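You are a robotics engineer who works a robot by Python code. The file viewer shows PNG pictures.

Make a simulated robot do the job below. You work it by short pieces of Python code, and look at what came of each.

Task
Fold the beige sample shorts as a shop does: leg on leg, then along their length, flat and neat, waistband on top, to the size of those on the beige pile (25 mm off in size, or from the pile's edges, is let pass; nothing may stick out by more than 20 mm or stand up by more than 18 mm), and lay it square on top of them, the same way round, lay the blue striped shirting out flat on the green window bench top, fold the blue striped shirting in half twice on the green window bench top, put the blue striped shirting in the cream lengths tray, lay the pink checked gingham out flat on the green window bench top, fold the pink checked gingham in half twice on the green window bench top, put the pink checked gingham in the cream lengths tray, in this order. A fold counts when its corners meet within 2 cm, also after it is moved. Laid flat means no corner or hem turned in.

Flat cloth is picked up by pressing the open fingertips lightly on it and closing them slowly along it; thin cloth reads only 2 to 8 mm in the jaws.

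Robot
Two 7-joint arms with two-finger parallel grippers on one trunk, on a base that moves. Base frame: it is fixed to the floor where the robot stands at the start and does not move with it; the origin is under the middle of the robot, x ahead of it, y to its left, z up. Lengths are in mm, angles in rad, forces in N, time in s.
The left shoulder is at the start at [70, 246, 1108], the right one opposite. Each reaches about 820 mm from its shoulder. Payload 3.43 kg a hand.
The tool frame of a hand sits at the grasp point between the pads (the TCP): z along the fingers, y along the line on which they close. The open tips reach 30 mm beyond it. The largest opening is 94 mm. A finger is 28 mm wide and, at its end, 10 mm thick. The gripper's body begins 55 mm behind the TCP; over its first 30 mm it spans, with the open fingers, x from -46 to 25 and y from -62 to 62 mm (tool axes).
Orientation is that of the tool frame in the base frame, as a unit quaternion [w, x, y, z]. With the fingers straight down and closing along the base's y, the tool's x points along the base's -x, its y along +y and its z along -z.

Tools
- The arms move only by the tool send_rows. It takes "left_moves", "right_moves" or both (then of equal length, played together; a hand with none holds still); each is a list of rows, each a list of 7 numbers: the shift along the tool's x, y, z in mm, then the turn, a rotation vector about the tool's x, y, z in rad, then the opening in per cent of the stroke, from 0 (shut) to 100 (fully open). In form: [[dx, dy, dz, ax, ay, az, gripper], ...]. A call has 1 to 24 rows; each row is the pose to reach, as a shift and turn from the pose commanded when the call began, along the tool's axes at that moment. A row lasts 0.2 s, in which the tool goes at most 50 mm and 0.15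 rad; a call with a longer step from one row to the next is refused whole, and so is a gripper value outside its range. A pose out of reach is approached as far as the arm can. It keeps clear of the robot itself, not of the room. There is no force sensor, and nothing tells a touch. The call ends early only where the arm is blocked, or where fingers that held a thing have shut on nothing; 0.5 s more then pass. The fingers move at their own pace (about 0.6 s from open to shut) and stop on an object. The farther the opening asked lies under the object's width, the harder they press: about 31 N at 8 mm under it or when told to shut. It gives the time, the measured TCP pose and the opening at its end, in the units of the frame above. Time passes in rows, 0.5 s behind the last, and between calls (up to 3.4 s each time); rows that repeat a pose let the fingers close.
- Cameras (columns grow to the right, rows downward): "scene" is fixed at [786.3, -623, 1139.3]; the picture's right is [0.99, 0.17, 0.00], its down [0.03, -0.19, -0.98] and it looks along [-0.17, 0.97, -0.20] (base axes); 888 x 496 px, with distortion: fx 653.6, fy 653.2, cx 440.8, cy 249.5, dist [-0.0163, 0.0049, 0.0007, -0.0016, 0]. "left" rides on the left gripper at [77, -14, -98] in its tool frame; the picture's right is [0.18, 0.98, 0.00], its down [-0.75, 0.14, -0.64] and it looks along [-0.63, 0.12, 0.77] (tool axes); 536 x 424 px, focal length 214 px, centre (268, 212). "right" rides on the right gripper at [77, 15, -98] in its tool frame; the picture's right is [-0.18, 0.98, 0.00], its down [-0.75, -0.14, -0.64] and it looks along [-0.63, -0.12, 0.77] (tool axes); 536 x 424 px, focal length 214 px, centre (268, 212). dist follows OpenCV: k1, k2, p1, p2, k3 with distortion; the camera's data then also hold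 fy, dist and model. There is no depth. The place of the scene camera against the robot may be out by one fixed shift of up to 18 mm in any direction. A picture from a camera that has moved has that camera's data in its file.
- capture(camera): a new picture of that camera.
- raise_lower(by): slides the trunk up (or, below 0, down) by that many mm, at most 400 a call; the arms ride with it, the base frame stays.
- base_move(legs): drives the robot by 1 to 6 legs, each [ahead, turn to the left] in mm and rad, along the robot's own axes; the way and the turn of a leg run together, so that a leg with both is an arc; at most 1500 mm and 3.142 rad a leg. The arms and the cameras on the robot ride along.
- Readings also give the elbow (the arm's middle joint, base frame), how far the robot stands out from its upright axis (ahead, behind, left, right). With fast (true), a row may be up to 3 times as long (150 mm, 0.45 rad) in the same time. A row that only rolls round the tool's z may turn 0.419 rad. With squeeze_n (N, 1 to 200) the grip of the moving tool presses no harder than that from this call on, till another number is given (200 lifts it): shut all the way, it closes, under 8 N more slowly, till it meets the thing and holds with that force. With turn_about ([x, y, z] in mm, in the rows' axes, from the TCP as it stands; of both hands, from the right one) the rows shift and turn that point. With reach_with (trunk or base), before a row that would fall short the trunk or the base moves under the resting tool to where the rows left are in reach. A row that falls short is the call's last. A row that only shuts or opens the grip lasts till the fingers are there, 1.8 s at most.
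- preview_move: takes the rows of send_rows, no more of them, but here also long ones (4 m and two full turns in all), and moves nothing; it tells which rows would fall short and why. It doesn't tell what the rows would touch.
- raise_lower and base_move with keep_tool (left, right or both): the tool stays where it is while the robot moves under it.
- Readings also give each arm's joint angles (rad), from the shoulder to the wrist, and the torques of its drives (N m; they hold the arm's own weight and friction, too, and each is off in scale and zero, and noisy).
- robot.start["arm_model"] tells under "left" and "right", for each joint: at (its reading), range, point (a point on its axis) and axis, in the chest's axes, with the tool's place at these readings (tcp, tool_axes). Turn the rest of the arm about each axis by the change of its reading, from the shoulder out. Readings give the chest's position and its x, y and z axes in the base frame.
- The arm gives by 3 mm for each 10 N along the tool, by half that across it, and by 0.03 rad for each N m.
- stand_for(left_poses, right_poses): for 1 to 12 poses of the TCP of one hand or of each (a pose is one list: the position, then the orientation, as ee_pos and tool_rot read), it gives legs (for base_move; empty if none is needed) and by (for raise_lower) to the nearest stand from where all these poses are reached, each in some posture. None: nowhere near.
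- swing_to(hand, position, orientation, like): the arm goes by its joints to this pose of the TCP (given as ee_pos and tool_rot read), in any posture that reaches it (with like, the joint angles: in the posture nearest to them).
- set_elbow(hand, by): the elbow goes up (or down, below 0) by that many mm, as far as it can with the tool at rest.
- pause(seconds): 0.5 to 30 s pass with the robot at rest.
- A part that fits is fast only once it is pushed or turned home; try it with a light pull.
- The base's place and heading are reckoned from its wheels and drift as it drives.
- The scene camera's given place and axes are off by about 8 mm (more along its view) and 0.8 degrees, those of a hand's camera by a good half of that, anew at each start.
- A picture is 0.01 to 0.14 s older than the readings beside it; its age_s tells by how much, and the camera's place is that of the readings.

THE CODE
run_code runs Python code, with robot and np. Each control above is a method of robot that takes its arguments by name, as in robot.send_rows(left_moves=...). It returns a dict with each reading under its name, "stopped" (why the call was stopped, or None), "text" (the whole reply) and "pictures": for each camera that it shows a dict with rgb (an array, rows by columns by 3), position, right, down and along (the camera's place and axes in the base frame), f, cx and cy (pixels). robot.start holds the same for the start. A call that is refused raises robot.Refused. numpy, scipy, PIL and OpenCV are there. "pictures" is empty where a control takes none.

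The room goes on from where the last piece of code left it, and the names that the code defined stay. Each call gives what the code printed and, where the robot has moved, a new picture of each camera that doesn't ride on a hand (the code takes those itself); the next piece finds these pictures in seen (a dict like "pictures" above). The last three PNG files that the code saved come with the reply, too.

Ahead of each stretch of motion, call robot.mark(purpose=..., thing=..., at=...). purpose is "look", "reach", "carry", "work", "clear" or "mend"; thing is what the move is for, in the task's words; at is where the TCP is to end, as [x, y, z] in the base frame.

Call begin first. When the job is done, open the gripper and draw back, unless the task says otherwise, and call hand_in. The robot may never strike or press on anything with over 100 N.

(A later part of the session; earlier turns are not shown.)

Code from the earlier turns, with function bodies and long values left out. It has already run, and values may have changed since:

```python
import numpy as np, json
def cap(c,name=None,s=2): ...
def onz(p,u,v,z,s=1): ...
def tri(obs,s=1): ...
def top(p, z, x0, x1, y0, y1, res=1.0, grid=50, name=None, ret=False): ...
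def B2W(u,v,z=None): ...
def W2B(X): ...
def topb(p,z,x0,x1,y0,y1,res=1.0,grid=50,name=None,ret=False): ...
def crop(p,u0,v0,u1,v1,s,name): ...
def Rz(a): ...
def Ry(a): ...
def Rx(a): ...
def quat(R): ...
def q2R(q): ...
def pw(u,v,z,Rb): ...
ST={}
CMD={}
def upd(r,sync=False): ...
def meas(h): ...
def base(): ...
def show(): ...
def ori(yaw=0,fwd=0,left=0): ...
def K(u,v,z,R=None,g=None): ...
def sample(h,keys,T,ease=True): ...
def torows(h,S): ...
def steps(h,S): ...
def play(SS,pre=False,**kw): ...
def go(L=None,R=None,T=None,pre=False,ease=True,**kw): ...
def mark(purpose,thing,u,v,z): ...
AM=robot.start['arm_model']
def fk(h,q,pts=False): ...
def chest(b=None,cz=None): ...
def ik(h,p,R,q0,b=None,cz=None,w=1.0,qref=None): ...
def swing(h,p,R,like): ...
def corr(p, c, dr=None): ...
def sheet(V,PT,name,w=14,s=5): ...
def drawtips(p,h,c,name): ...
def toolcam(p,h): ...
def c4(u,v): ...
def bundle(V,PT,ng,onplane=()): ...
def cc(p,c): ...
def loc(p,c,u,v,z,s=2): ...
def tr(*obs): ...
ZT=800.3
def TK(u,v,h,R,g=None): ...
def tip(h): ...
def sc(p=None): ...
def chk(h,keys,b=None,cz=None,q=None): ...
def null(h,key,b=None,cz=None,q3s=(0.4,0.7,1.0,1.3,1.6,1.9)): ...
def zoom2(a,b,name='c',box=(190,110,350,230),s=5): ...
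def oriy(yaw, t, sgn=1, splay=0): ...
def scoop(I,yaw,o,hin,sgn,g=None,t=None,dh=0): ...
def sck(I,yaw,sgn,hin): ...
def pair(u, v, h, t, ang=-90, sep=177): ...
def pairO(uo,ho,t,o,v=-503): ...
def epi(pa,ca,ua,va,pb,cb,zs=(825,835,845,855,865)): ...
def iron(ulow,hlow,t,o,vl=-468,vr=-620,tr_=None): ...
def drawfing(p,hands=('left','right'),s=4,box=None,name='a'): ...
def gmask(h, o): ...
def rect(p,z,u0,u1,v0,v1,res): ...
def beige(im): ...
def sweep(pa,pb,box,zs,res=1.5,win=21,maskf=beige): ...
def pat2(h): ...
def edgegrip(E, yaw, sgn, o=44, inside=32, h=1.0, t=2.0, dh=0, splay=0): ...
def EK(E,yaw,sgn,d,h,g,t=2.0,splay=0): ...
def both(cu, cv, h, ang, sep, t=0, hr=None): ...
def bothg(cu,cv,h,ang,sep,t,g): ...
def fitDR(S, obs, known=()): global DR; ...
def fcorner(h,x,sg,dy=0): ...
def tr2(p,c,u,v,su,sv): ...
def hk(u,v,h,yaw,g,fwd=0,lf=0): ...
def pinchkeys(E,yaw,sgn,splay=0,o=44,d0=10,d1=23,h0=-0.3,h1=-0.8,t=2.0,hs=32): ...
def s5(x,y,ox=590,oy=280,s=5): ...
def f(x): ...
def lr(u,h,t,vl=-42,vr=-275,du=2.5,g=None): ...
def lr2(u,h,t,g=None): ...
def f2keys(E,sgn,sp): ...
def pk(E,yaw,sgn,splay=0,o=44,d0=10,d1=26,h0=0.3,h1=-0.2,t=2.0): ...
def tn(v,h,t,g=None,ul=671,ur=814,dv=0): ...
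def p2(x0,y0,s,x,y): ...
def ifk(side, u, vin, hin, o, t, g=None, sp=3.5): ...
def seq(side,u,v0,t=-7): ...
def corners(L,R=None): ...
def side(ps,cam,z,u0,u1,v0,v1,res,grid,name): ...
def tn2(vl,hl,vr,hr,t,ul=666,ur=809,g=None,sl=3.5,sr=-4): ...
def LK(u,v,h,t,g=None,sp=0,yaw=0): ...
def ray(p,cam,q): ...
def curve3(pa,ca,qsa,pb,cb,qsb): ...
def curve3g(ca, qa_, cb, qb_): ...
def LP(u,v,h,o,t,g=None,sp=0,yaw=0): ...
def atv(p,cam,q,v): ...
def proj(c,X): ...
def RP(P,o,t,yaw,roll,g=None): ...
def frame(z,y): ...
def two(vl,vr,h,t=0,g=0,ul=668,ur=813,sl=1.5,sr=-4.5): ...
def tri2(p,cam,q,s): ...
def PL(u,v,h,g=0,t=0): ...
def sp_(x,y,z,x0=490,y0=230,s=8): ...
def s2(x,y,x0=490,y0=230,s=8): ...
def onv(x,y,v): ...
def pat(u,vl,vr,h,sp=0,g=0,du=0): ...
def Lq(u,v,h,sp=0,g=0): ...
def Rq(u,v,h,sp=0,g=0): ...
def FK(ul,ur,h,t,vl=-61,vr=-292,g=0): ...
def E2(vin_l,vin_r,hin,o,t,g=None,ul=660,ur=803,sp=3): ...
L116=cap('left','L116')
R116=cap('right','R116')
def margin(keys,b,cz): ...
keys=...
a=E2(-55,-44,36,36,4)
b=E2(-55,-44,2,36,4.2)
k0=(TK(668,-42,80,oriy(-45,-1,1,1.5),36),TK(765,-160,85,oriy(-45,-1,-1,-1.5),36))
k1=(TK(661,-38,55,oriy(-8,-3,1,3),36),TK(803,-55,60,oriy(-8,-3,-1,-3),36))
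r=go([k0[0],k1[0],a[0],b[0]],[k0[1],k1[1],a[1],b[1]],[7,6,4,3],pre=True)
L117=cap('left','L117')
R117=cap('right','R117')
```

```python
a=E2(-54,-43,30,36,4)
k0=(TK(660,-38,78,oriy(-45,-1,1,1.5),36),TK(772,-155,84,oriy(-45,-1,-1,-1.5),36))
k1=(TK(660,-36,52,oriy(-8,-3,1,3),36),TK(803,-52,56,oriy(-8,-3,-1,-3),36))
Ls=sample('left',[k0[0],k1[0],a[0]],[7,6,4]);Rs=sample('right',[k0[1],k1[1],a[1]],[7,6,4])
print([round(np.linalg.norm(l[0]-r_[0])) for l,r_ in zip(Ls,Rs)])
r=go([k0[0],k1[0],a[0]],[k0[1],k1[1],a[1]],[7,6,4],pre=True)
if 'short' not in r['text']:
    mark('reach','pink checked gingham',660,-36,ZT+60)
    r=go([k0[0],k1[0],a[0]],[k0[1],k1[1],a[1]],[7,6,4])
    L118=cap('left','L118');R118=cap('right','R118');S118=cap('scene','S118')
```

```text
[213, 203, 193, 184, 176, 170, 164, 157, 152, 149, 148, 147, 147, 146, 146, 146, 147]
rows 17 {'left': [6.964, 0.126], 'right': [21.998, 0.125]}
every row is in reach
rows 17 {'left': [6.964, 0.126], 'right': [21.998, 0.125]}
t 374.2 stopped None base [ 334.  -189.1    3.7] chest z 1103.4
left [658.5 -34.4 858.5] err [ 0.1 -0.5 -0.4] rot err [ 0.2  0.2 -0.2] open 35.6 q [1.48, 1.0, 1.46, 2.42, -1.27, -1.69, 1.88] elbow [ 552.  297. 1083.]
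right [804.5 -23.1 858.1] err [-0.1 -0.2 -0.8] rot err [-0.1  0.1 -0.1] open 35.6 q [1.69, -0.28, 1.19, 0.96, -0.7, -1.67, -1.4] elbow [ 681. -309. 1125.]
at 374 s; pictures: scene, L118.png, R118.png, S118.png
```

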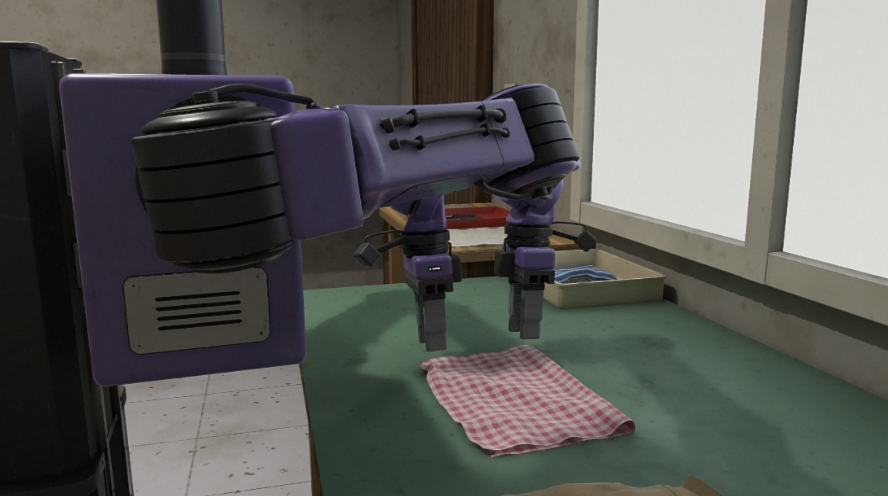

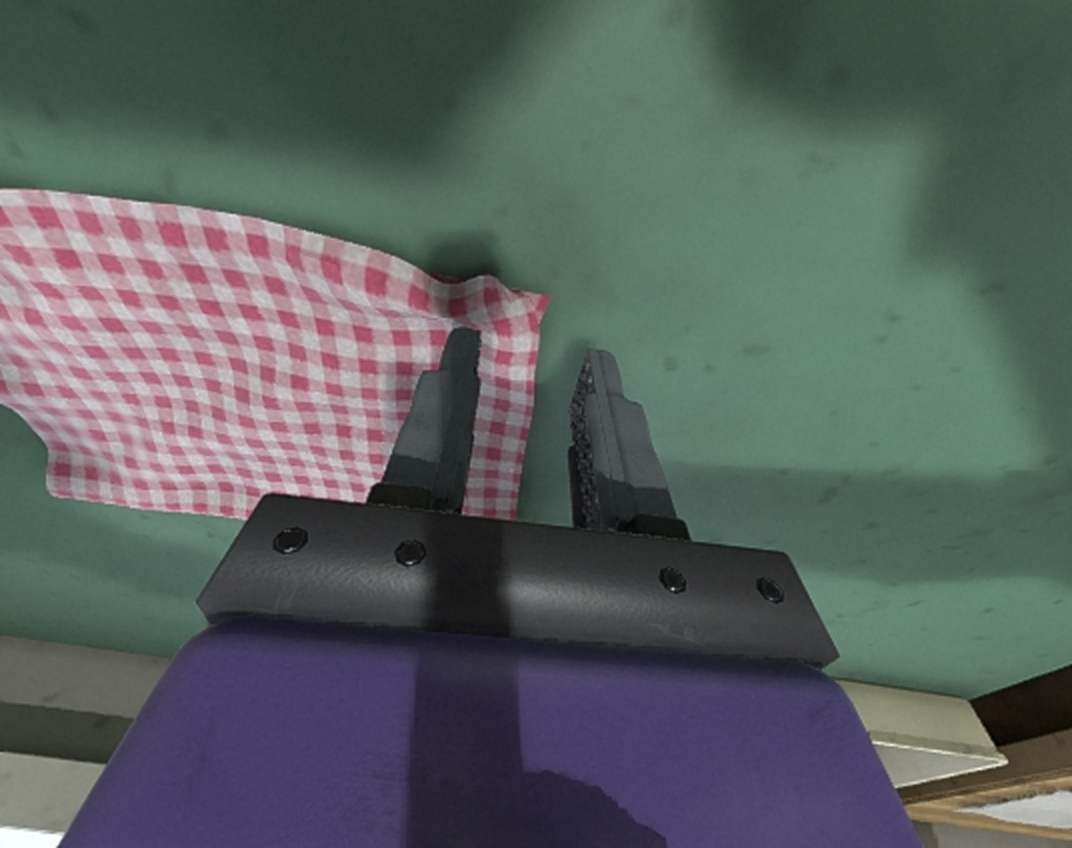

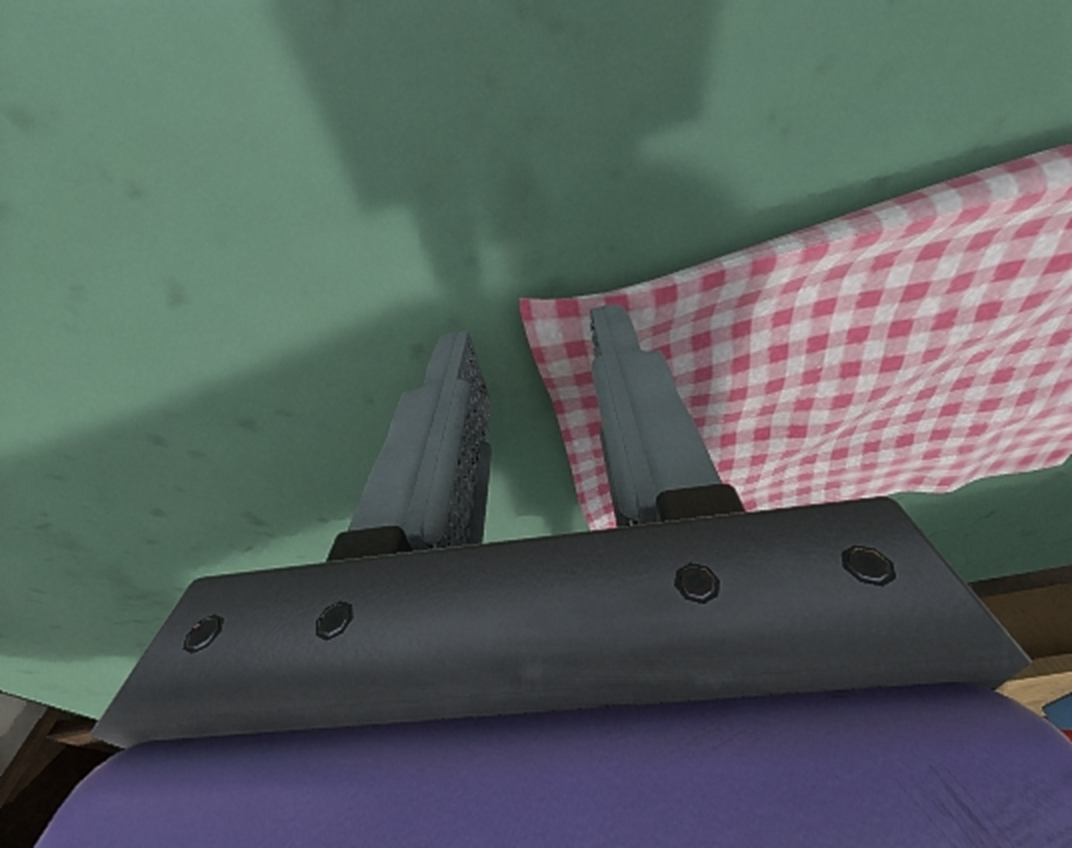

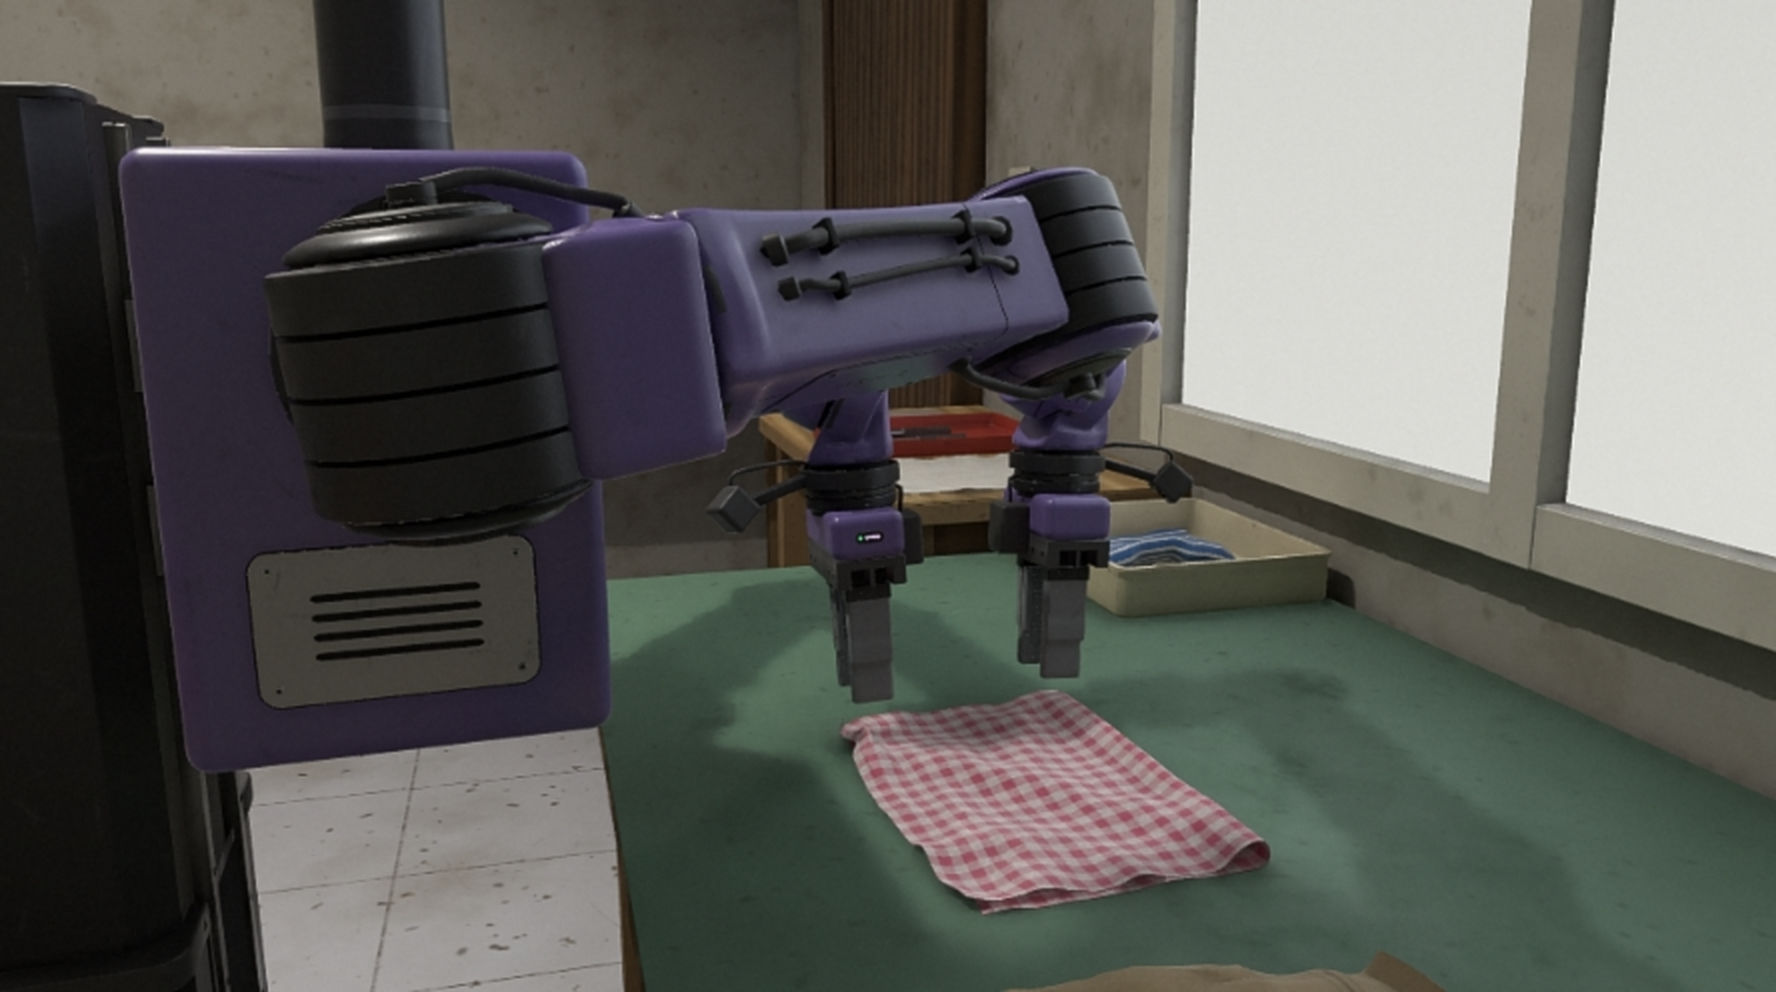

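```python
def t2(a_,b_):
    X,res=tri([(cc(a_[0],a_[1]),a_[2],a_[3]),(cc(b_[0],b_[1]),b_[2],b_[3])],2);X=W2B(X);X[2]-=ZT;return X.round(1),res
print('corner',t2((L117,'left',501,261),(L118,'left',551,295)))
print('loopL',t2((L117,'left',806,325),(R118,'right',520,298)))
for q in [(551,295),(540,330),(533,400),(524,470),(518,515)]: print(q,loc(L118,'left',*q,ZT+4),loc(L118,'left',*q,ZT+10))
for q in [(520,298),(530,345),(557,410),(573,465),(590,525)]: print(q,loc(R118,'right',*q,ZT+4),loc(R118,'right',*q,ZT+10))
crop(L118,190,115,300,195,9,'c1');crop(L117,225,120,300,195,12,'c2');crop(S118,410,335,470,385,16,'c3')
```

```text
corner (array([643.3, -34.7,  -0.8]), [0.7, 0.7])
loopL (array([812.6, -23.2,   6.3]), [0.9, 0.9])
(551, 295) [640.5 -34.4 804.3] [637.7 -34.6 810.3]
(540, 330) [655.9 -35.6 804.3] [652.4 -35.9 810.3]
(533, 400) [691.6 -32.  804.3] [686.7 -32.4 810.3]
(524, 470) [739.4 -28.3 804.3] [732.6 -28.8 810.3]
(518, 515) [779.5 -25.3 804.3] [771.1 -25.9 810.3]
(520, 298) [811.8 -22.2 804.3] [814.7 -22.5 810.3]
(530, 345) [792.8 -22.  804.3] [796.5 -22.2 810.3]
(557, 410) [758.9 -27.  804.3] [764.1 -27.1 810.3]
(573, 465) [722.6 -29.3 804.3] [729.4 -29.3 810.3]
(590, 525) [670.1 -32.4 804.3] [679.2 -32.2 810.3]
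at 374 s; pictures: c1.png, c2.png, c3.png
```

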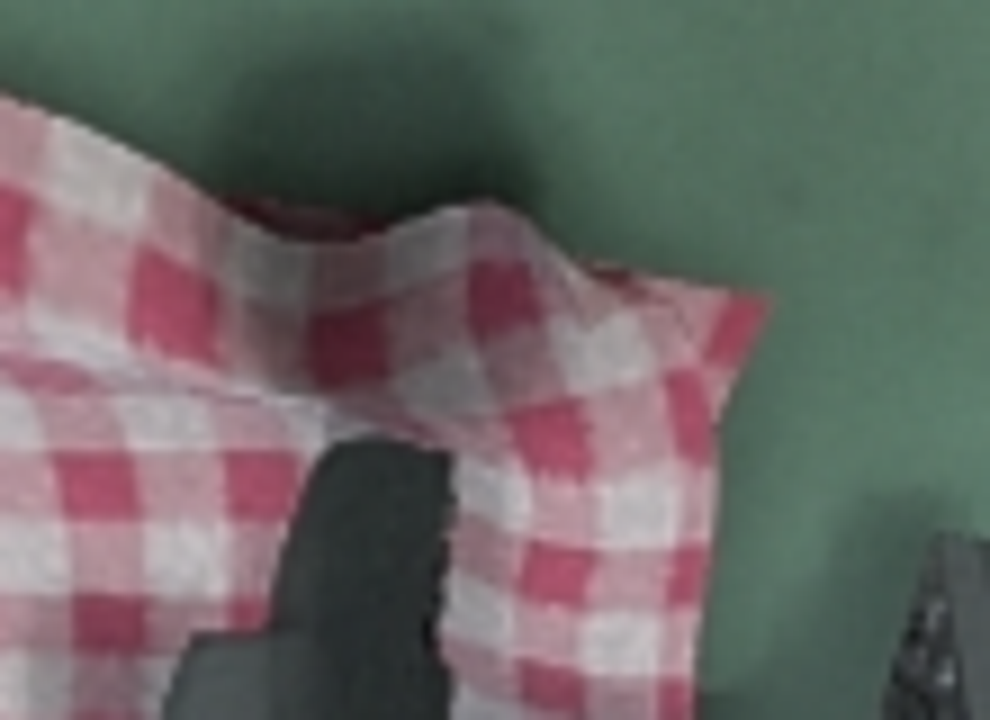

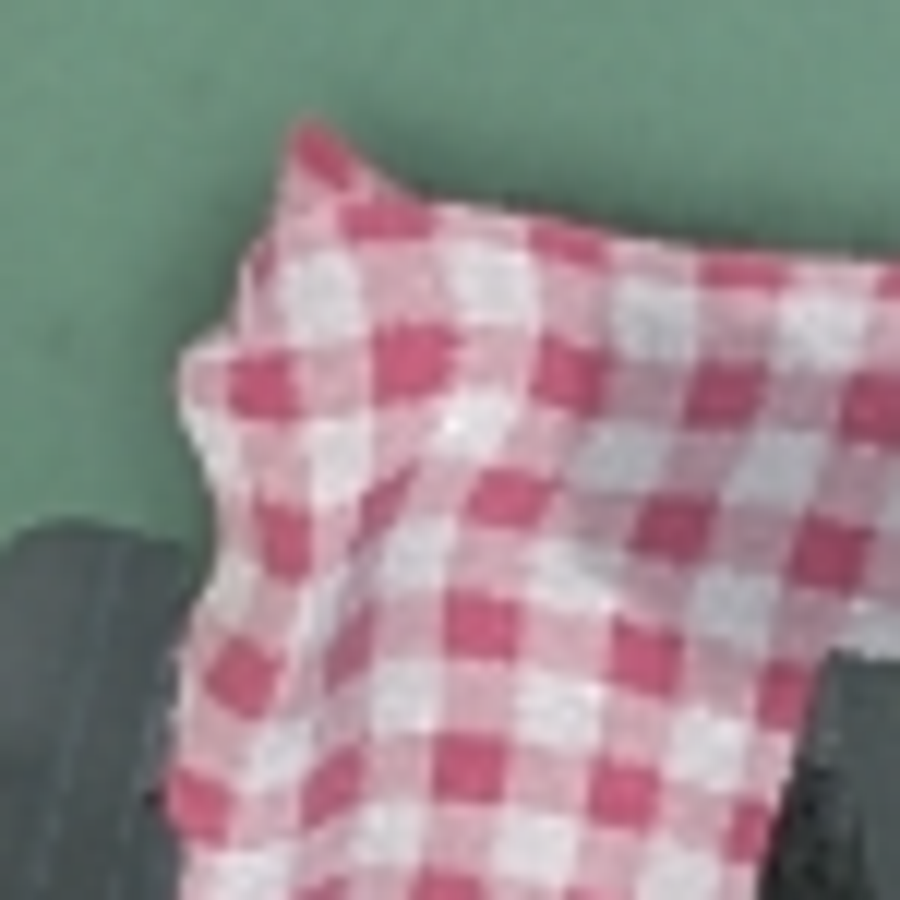

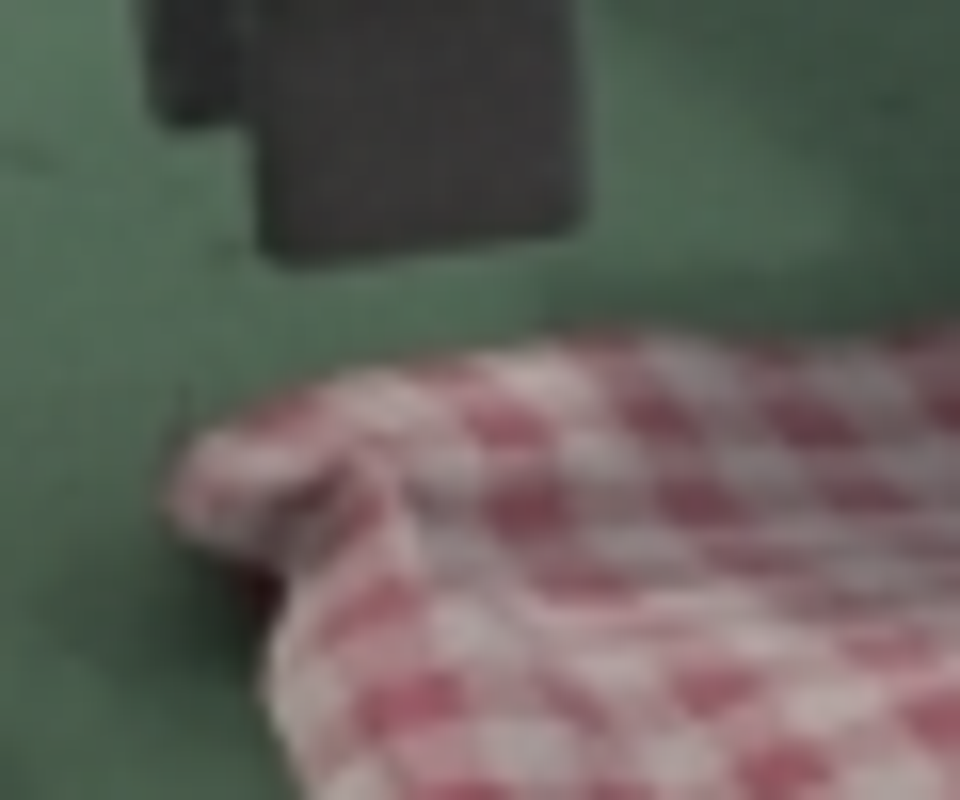

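```python
kw=dict(ul=659,ur=802)
ks=[E2(-53,-40.5,8,36,4.2,**kw),E2(-53,-40.5,2,36,4.2,**kw),E2(-53,-40.5,2,18,7,**kw),E2(-53,-40.5,2.5,3,8,0,**kw)]
T=[3,3,5,5]
r=go([k[0] for k in ks],[k[1] for k in ks],T,pre=True)
if 'short' not in r['text']:
    mark('reach','pink checked gingham',659,-51,ZT+32)
    r=go([k[0] for k in ks],[k[1] for k in ks],T)
    L119=cap('left','L119');R119=cap('right','R119');S119=cap('scene','S119')
```

```text
rows 16 {'left': [8.97, 0.013], 'right': [9.029, 0.013]}
every row is in reach
rows 16 {'left': [8.97, 0.013], 'right': [9.029, 0.013]}
t 377.7 stopped None base [ 334.  -189.1    3.6] chest z 1103.3
left [657.5 -47.6 832.3] err [ 0.  -0.2  0. ] rot err [ 0.2 -0.1  0.1] open 4.6 q [1.41, 0.99, 1.42, 2.4, -1.41, -1.55, 1.83] elbow [ 551.  296. 1069.]
right [804.2 -35.  832. ] err [ 0.7 -0.2 -0.3] rot err [0.  0.3 0.2] open 0.0 q [1.66, -0.32, 1.13, 0.92, -0.69, -1.69, -1.41] elbow [ 678. -301. 1113.]
at 378 s; pictures: scene, L119.png, R119.png, S119.png
```

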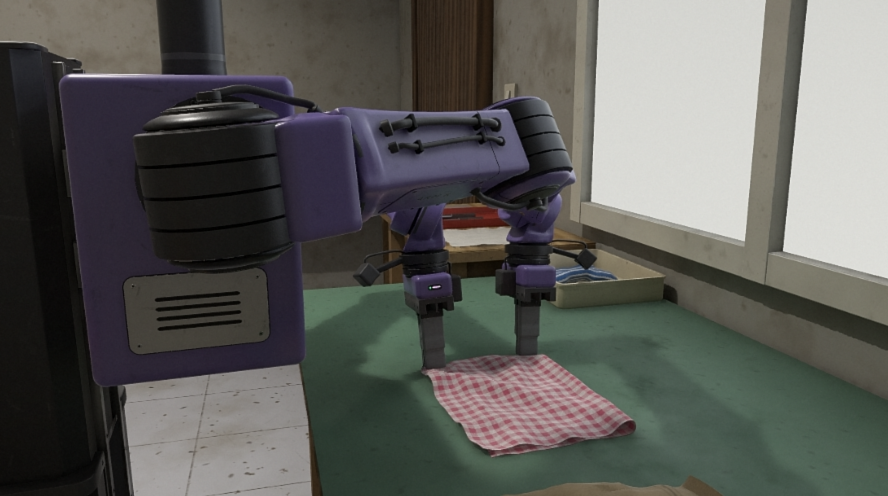

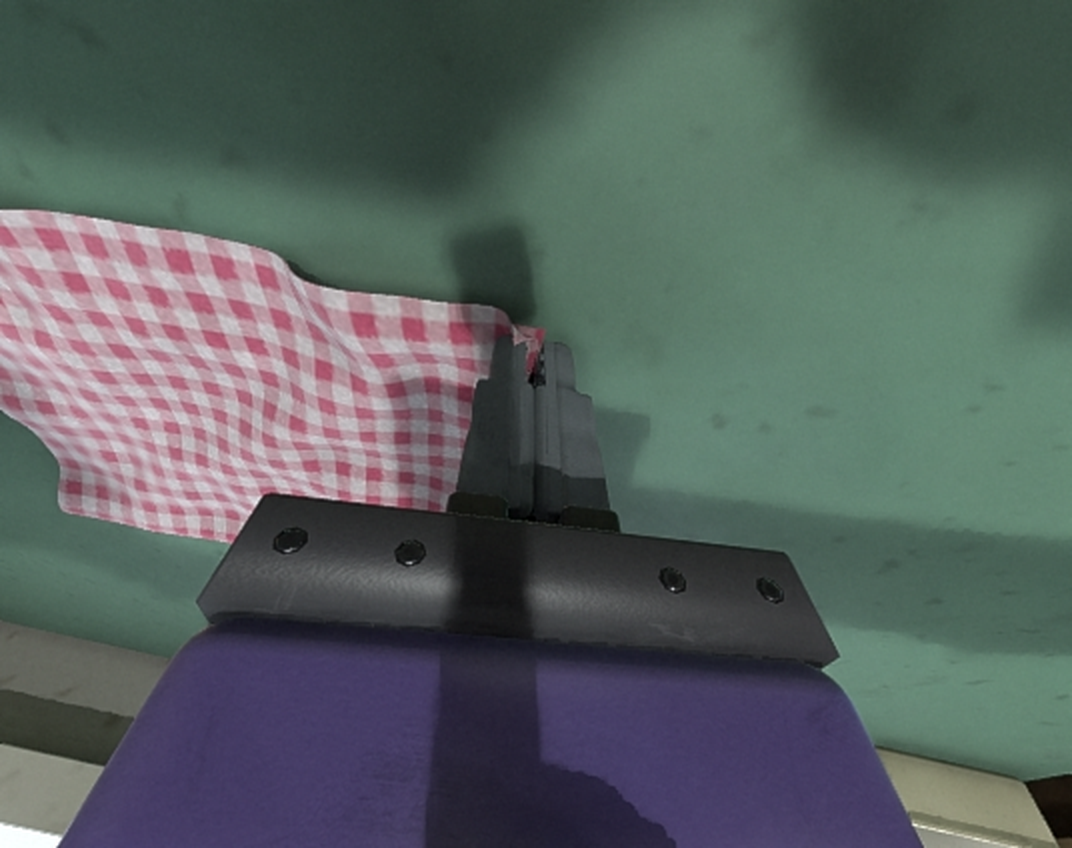

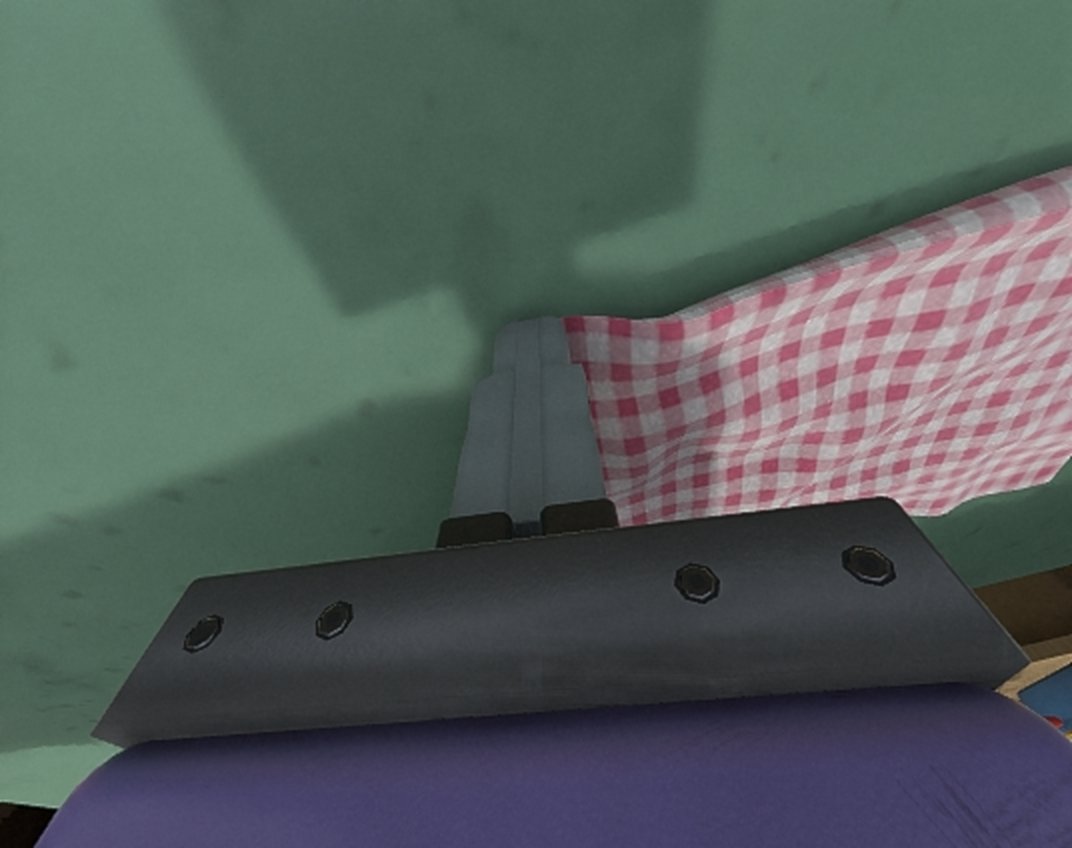

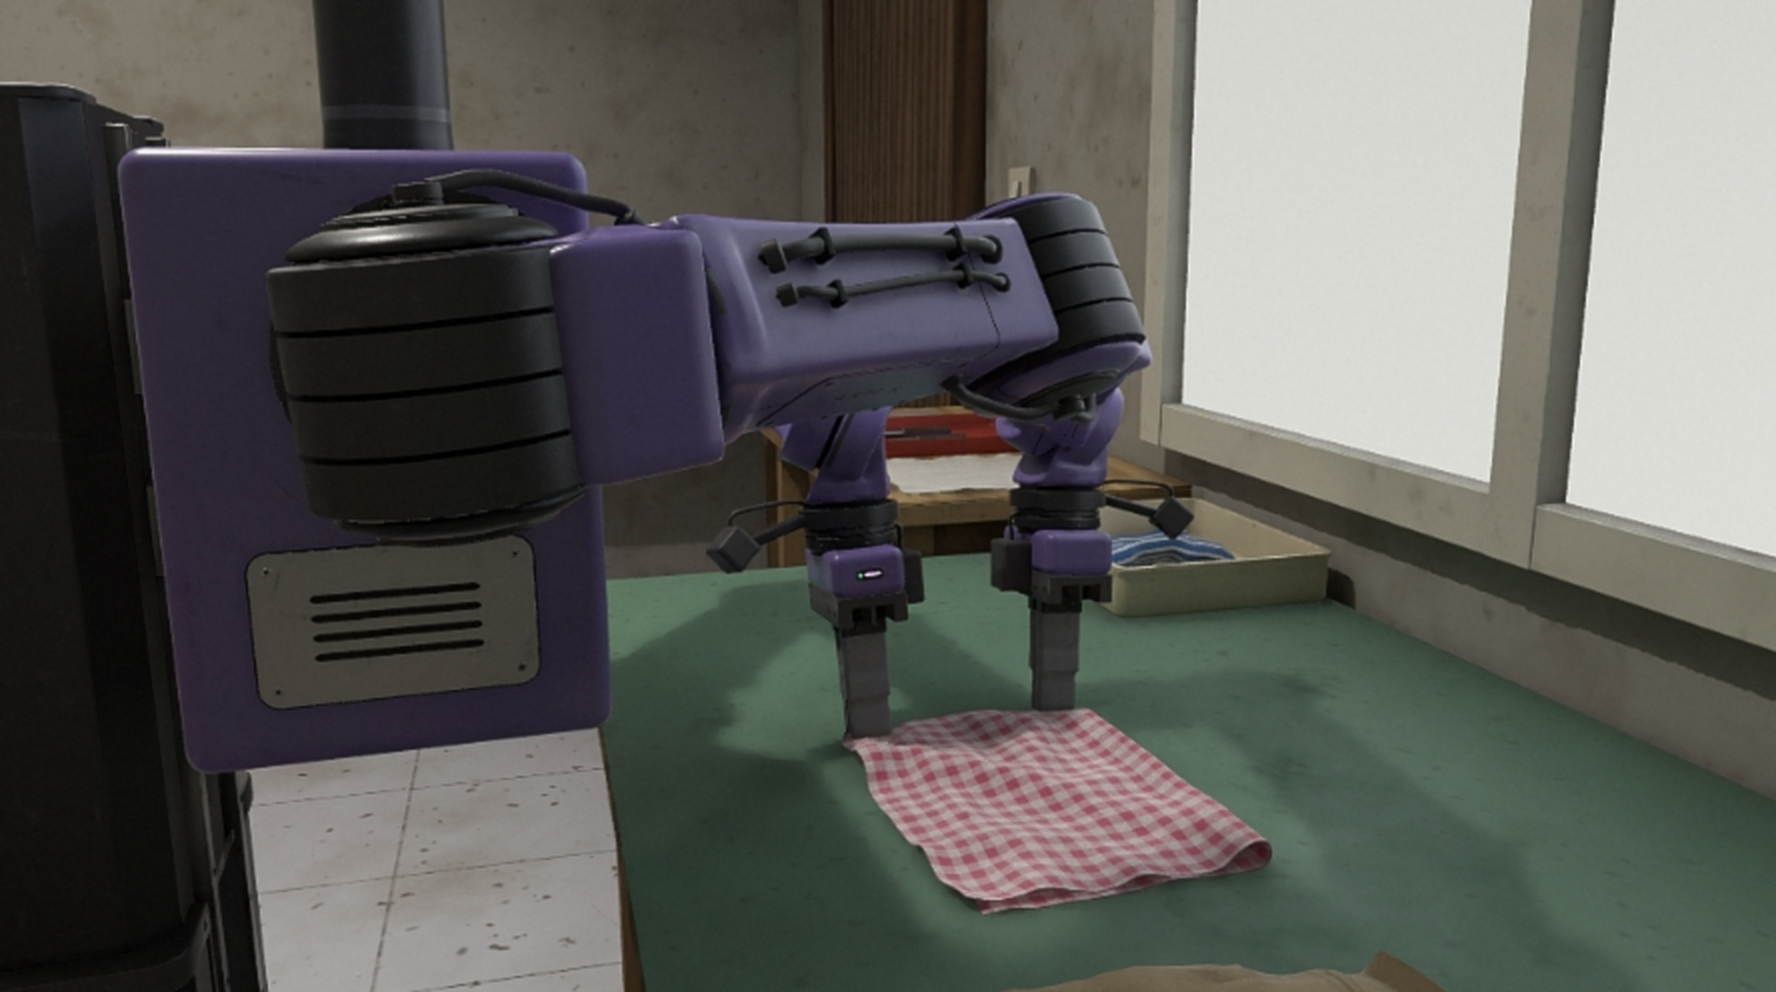

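```python
crop(L119,230,140,300,205,14,'c1');crop(R119,235,140,345,215,9,'c2');crop(S119,405,335,565,385,7,'c3')
print(ST['left_opening'],ST['right_opening'],tip('left'),tip('right'))
```

```text
4.6 0.0 [659.1 -51.7   2.3] [802.5 -39.2   2. ]
at 378 s; pictures: c1.png, c2.png, c3.png
```

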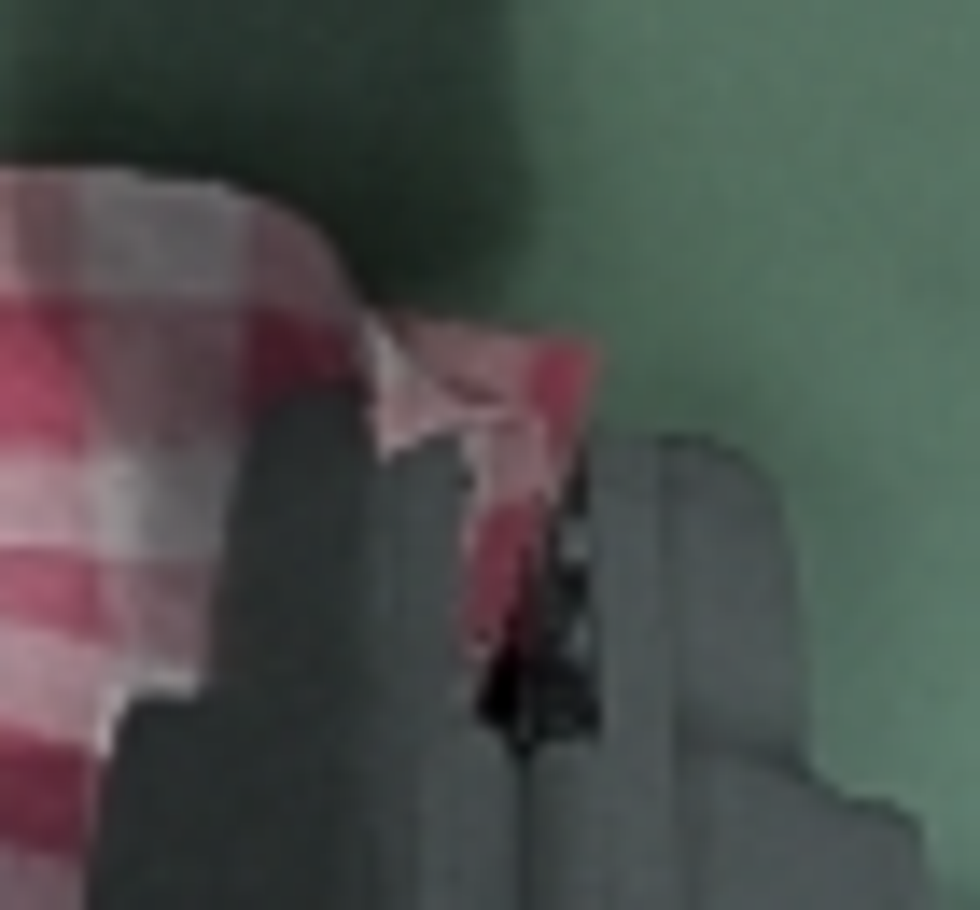

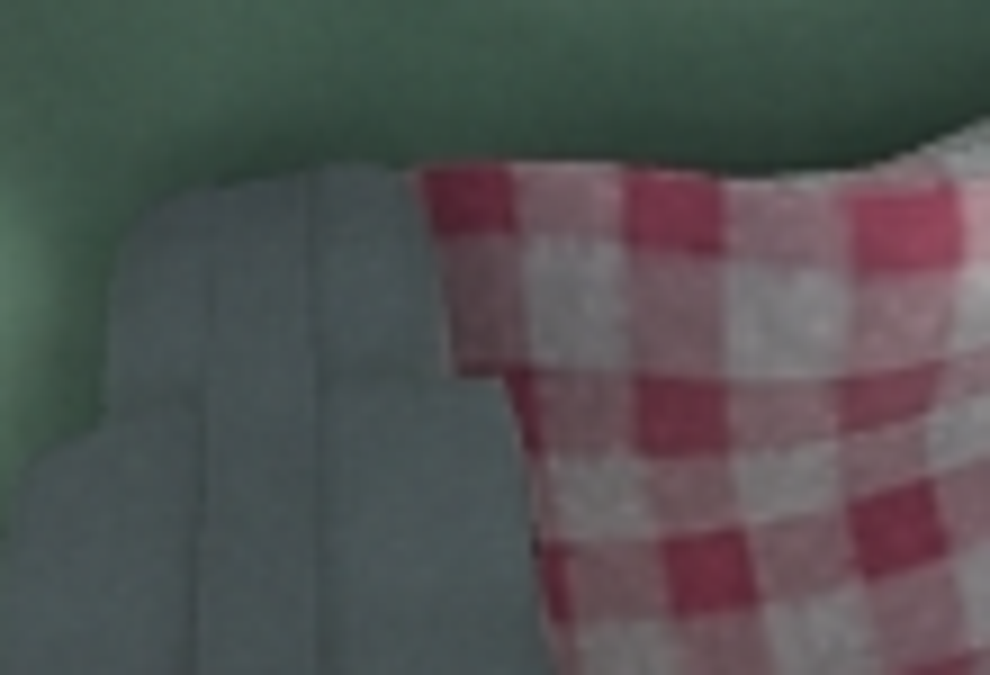

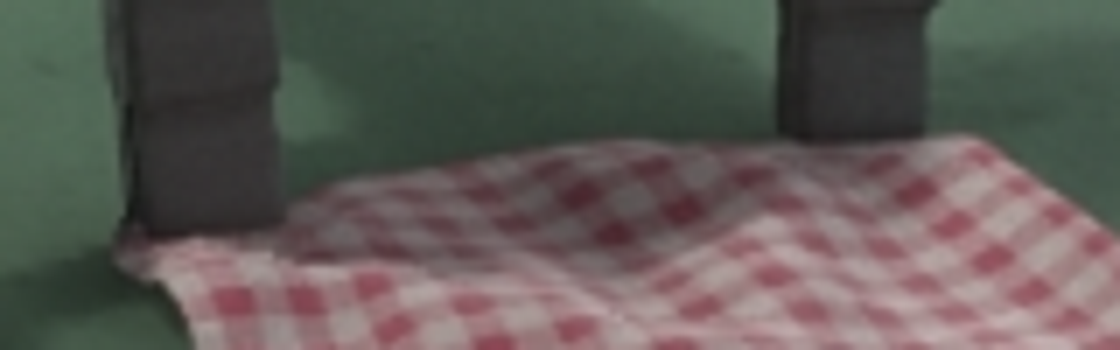

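```python
ks=[ifk('R',801,-43,12,10,-6,10,2.5),ifk('R',799,-54,20,38,-3,38,1.5)]
r=go(None,ks,[2,3],pre=True)
if 'short' not in r['text']:
    mark('mend','pink checked gingham',799,-35,ZT+50)
    r=go(None,ks,[2,3])
    L120=cap('left','L120');R120=cap('right','R120');S120=cap('scene','S120')
```

```text
rows 5 {'right': [4.858, 0.021]}
every row is in reach
rows 5 {'right': [4.858, 0.021]}
t 379.2 stopped None base [ 334.  -189.1    3.7] chest z 1103.4
left [657.4 -47.1 832.7] err [0.  0.2 0.4] rot err [ 0.2 -0.1  0.1] open 1.1 q [1.41, 1.0, 1.42, 2.4, -1.41, -1.55, 1.83] elbow [ 550.  297. 1070.]
right [799.9 -33.9 848.8] err [ 0.1 -0.5 -0.5] rot err [0.1 0.2 0.1] open 38.1 q [1.72, -0.22, 1.16, 1.08, -0.74, -1.57, -1.4] elbow [ 688. -325. 1132.]
at 381 s; pictures: scene, L120.png, R120.png, S120.png
```

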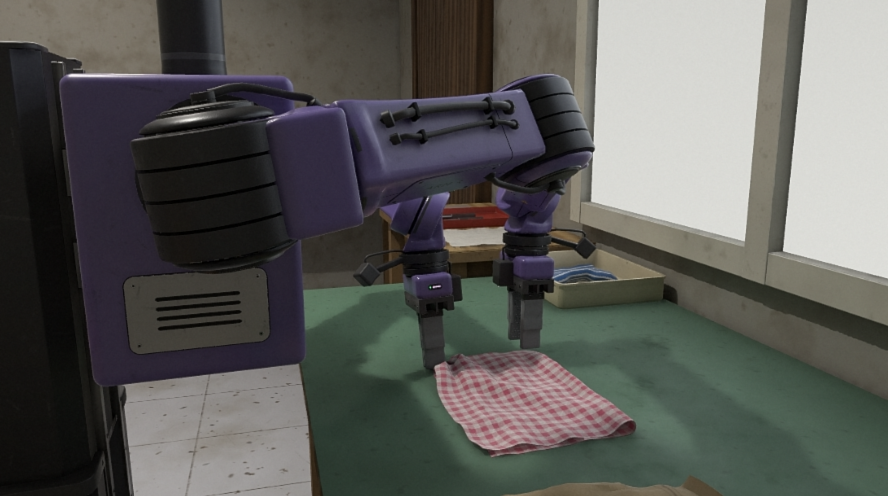

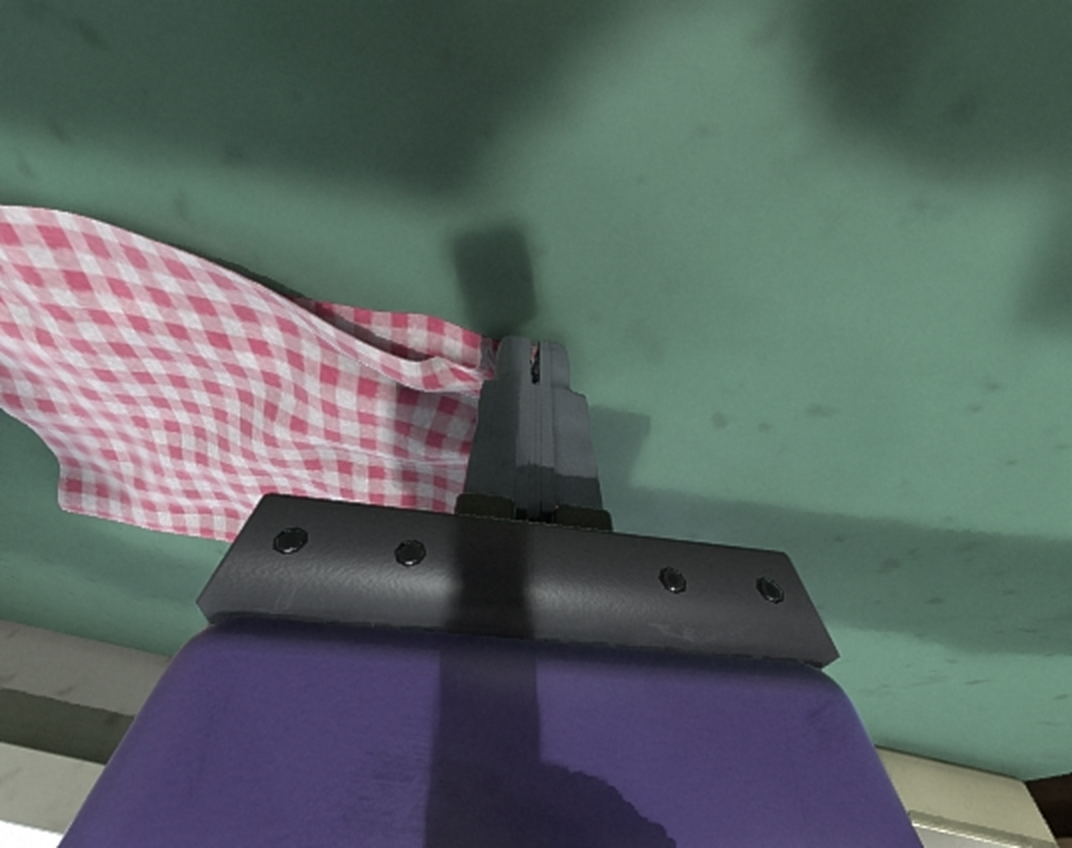

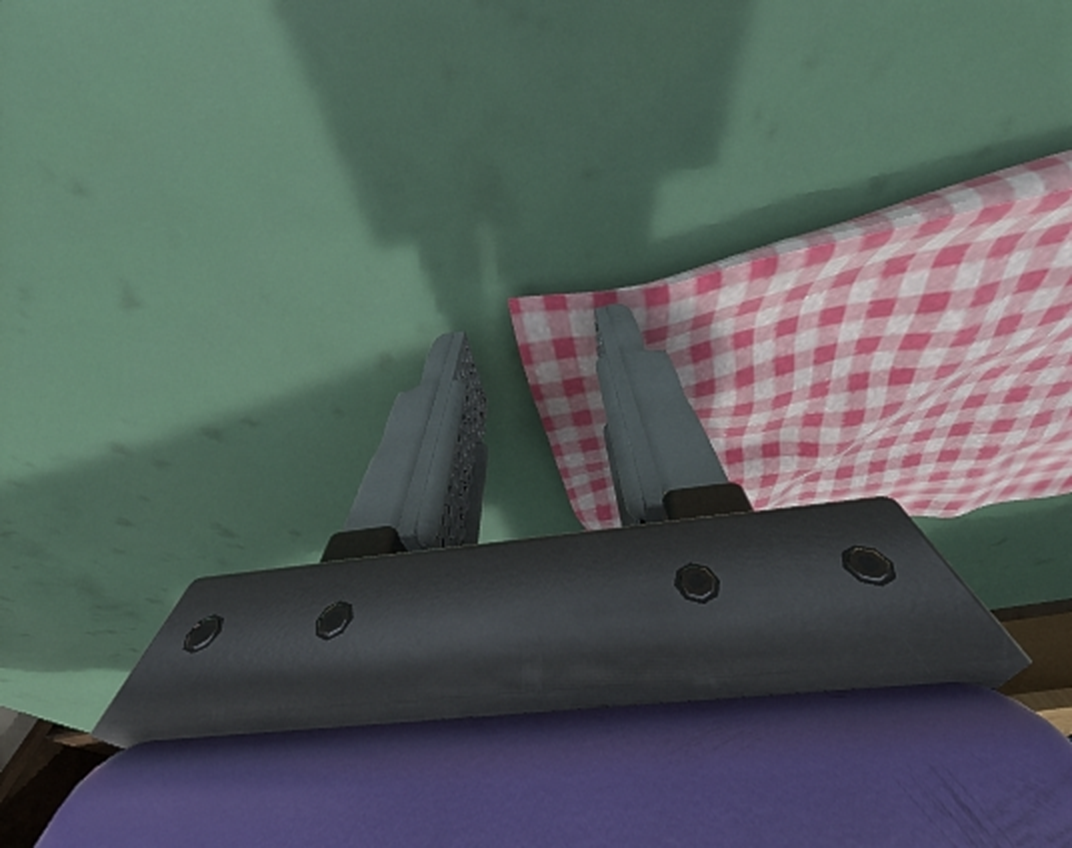

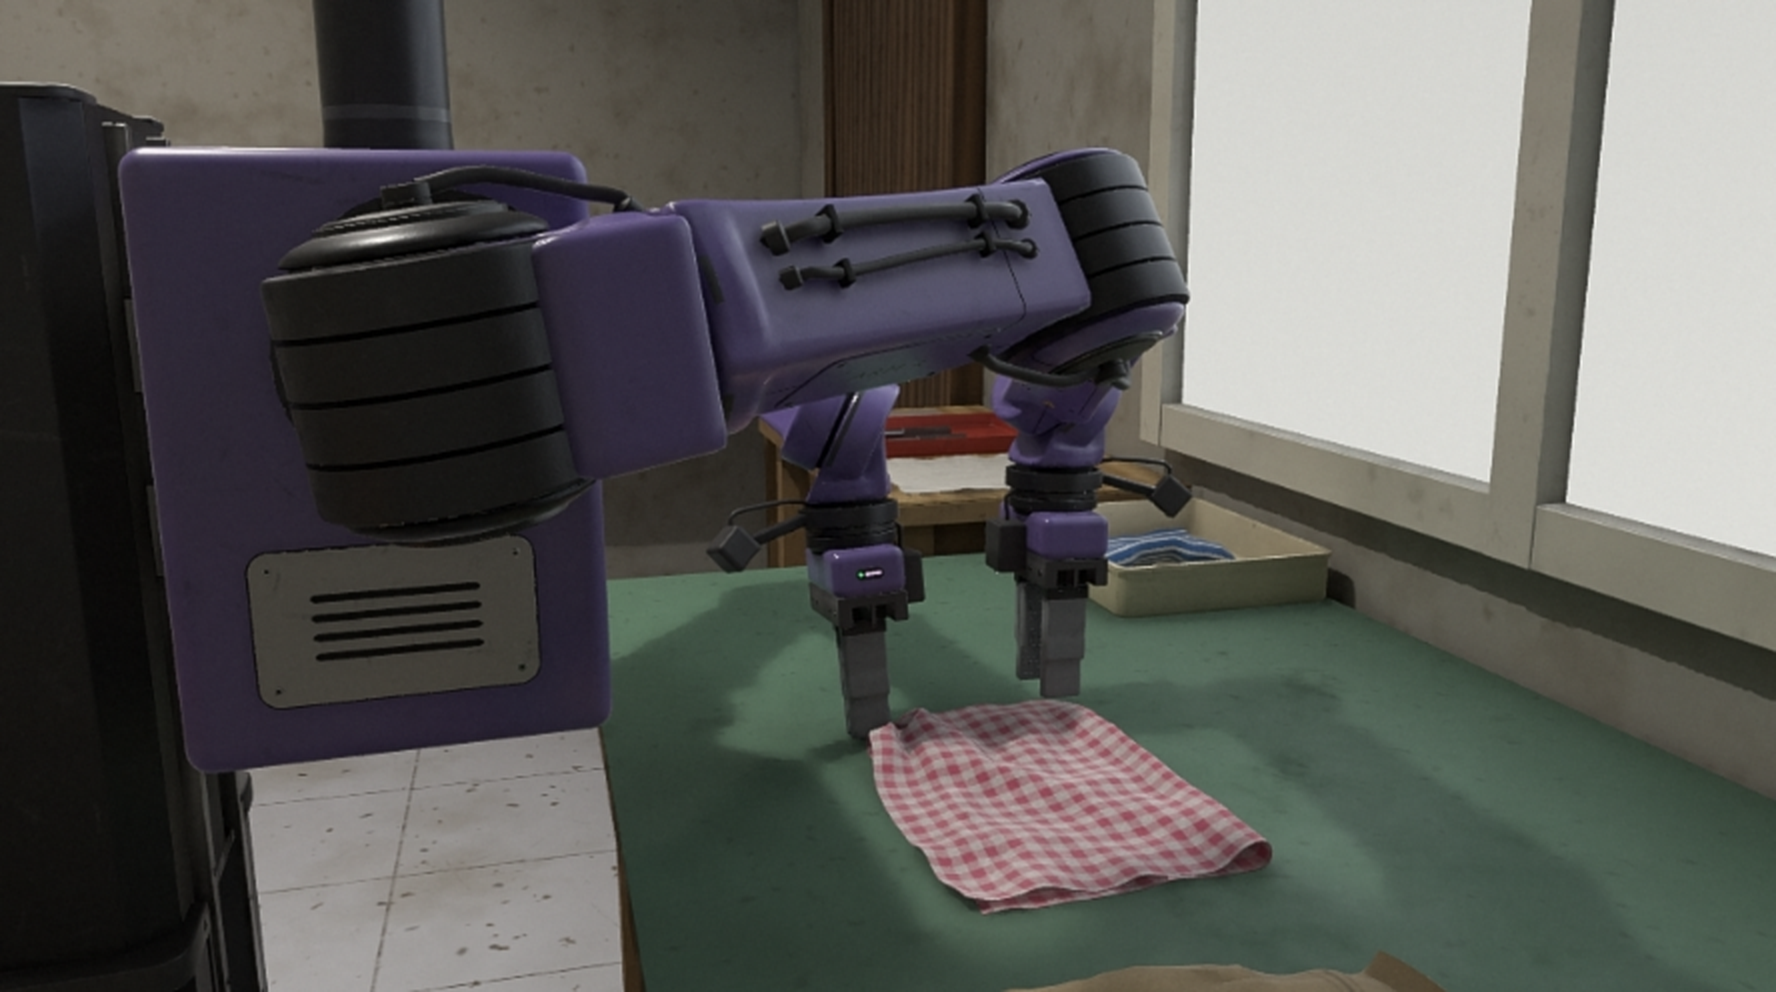

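```python
ks=[ifk('L',659,-53,4,10,-7,10,3),ifk('L',659,-55,18,18,-5,18,3),ifk('L',659,-60,32,38,-3,38,3)]
r=go(ks,None,[2,2,3],pre=True)
if 'short' not in r['text']:
    mark('mend','pink checked gingham',659,-41,ZT+60)
    r=go(ks,None,[2,2,3])
    L121=cap('left','L121');R121=cap('right','R121');S121=cap('scene','S121')
    crop(L121,170,120,320,230,7,'c1');crop(S121,405,335,565,395,7,'c3')
```

```text
rows 7 {'left': [8.12, 0.018]}
every row is in reach
rows 7 {'left': [8.12, 0.018]}
t 386.6 stopped None base [ 334.  -189.1    3.7] chest z 1103.4
left [657.8 -39.8 861. ] err [ 0.4 -0.4 -0.2] rot err [-0.1  0.   0.1] open 37.8 q [1.5, 0.97, 1.45, 2.42, -1.26, -1.7, 1.92] elbow [ 559.  292. 1086.]
right [800.  -33.9 848.7] err [ 0.2 -0.4 -0.6] rot err [0.1 0.3 0.1] open 38.1 q [1.72, -0.22, 1.16, 1.08, -0.74, -1.57, -1.4] elbow [ 688. -325. 1132.]
at 387 s; pictures: scene, S121.png, c1.png, c3.png
```

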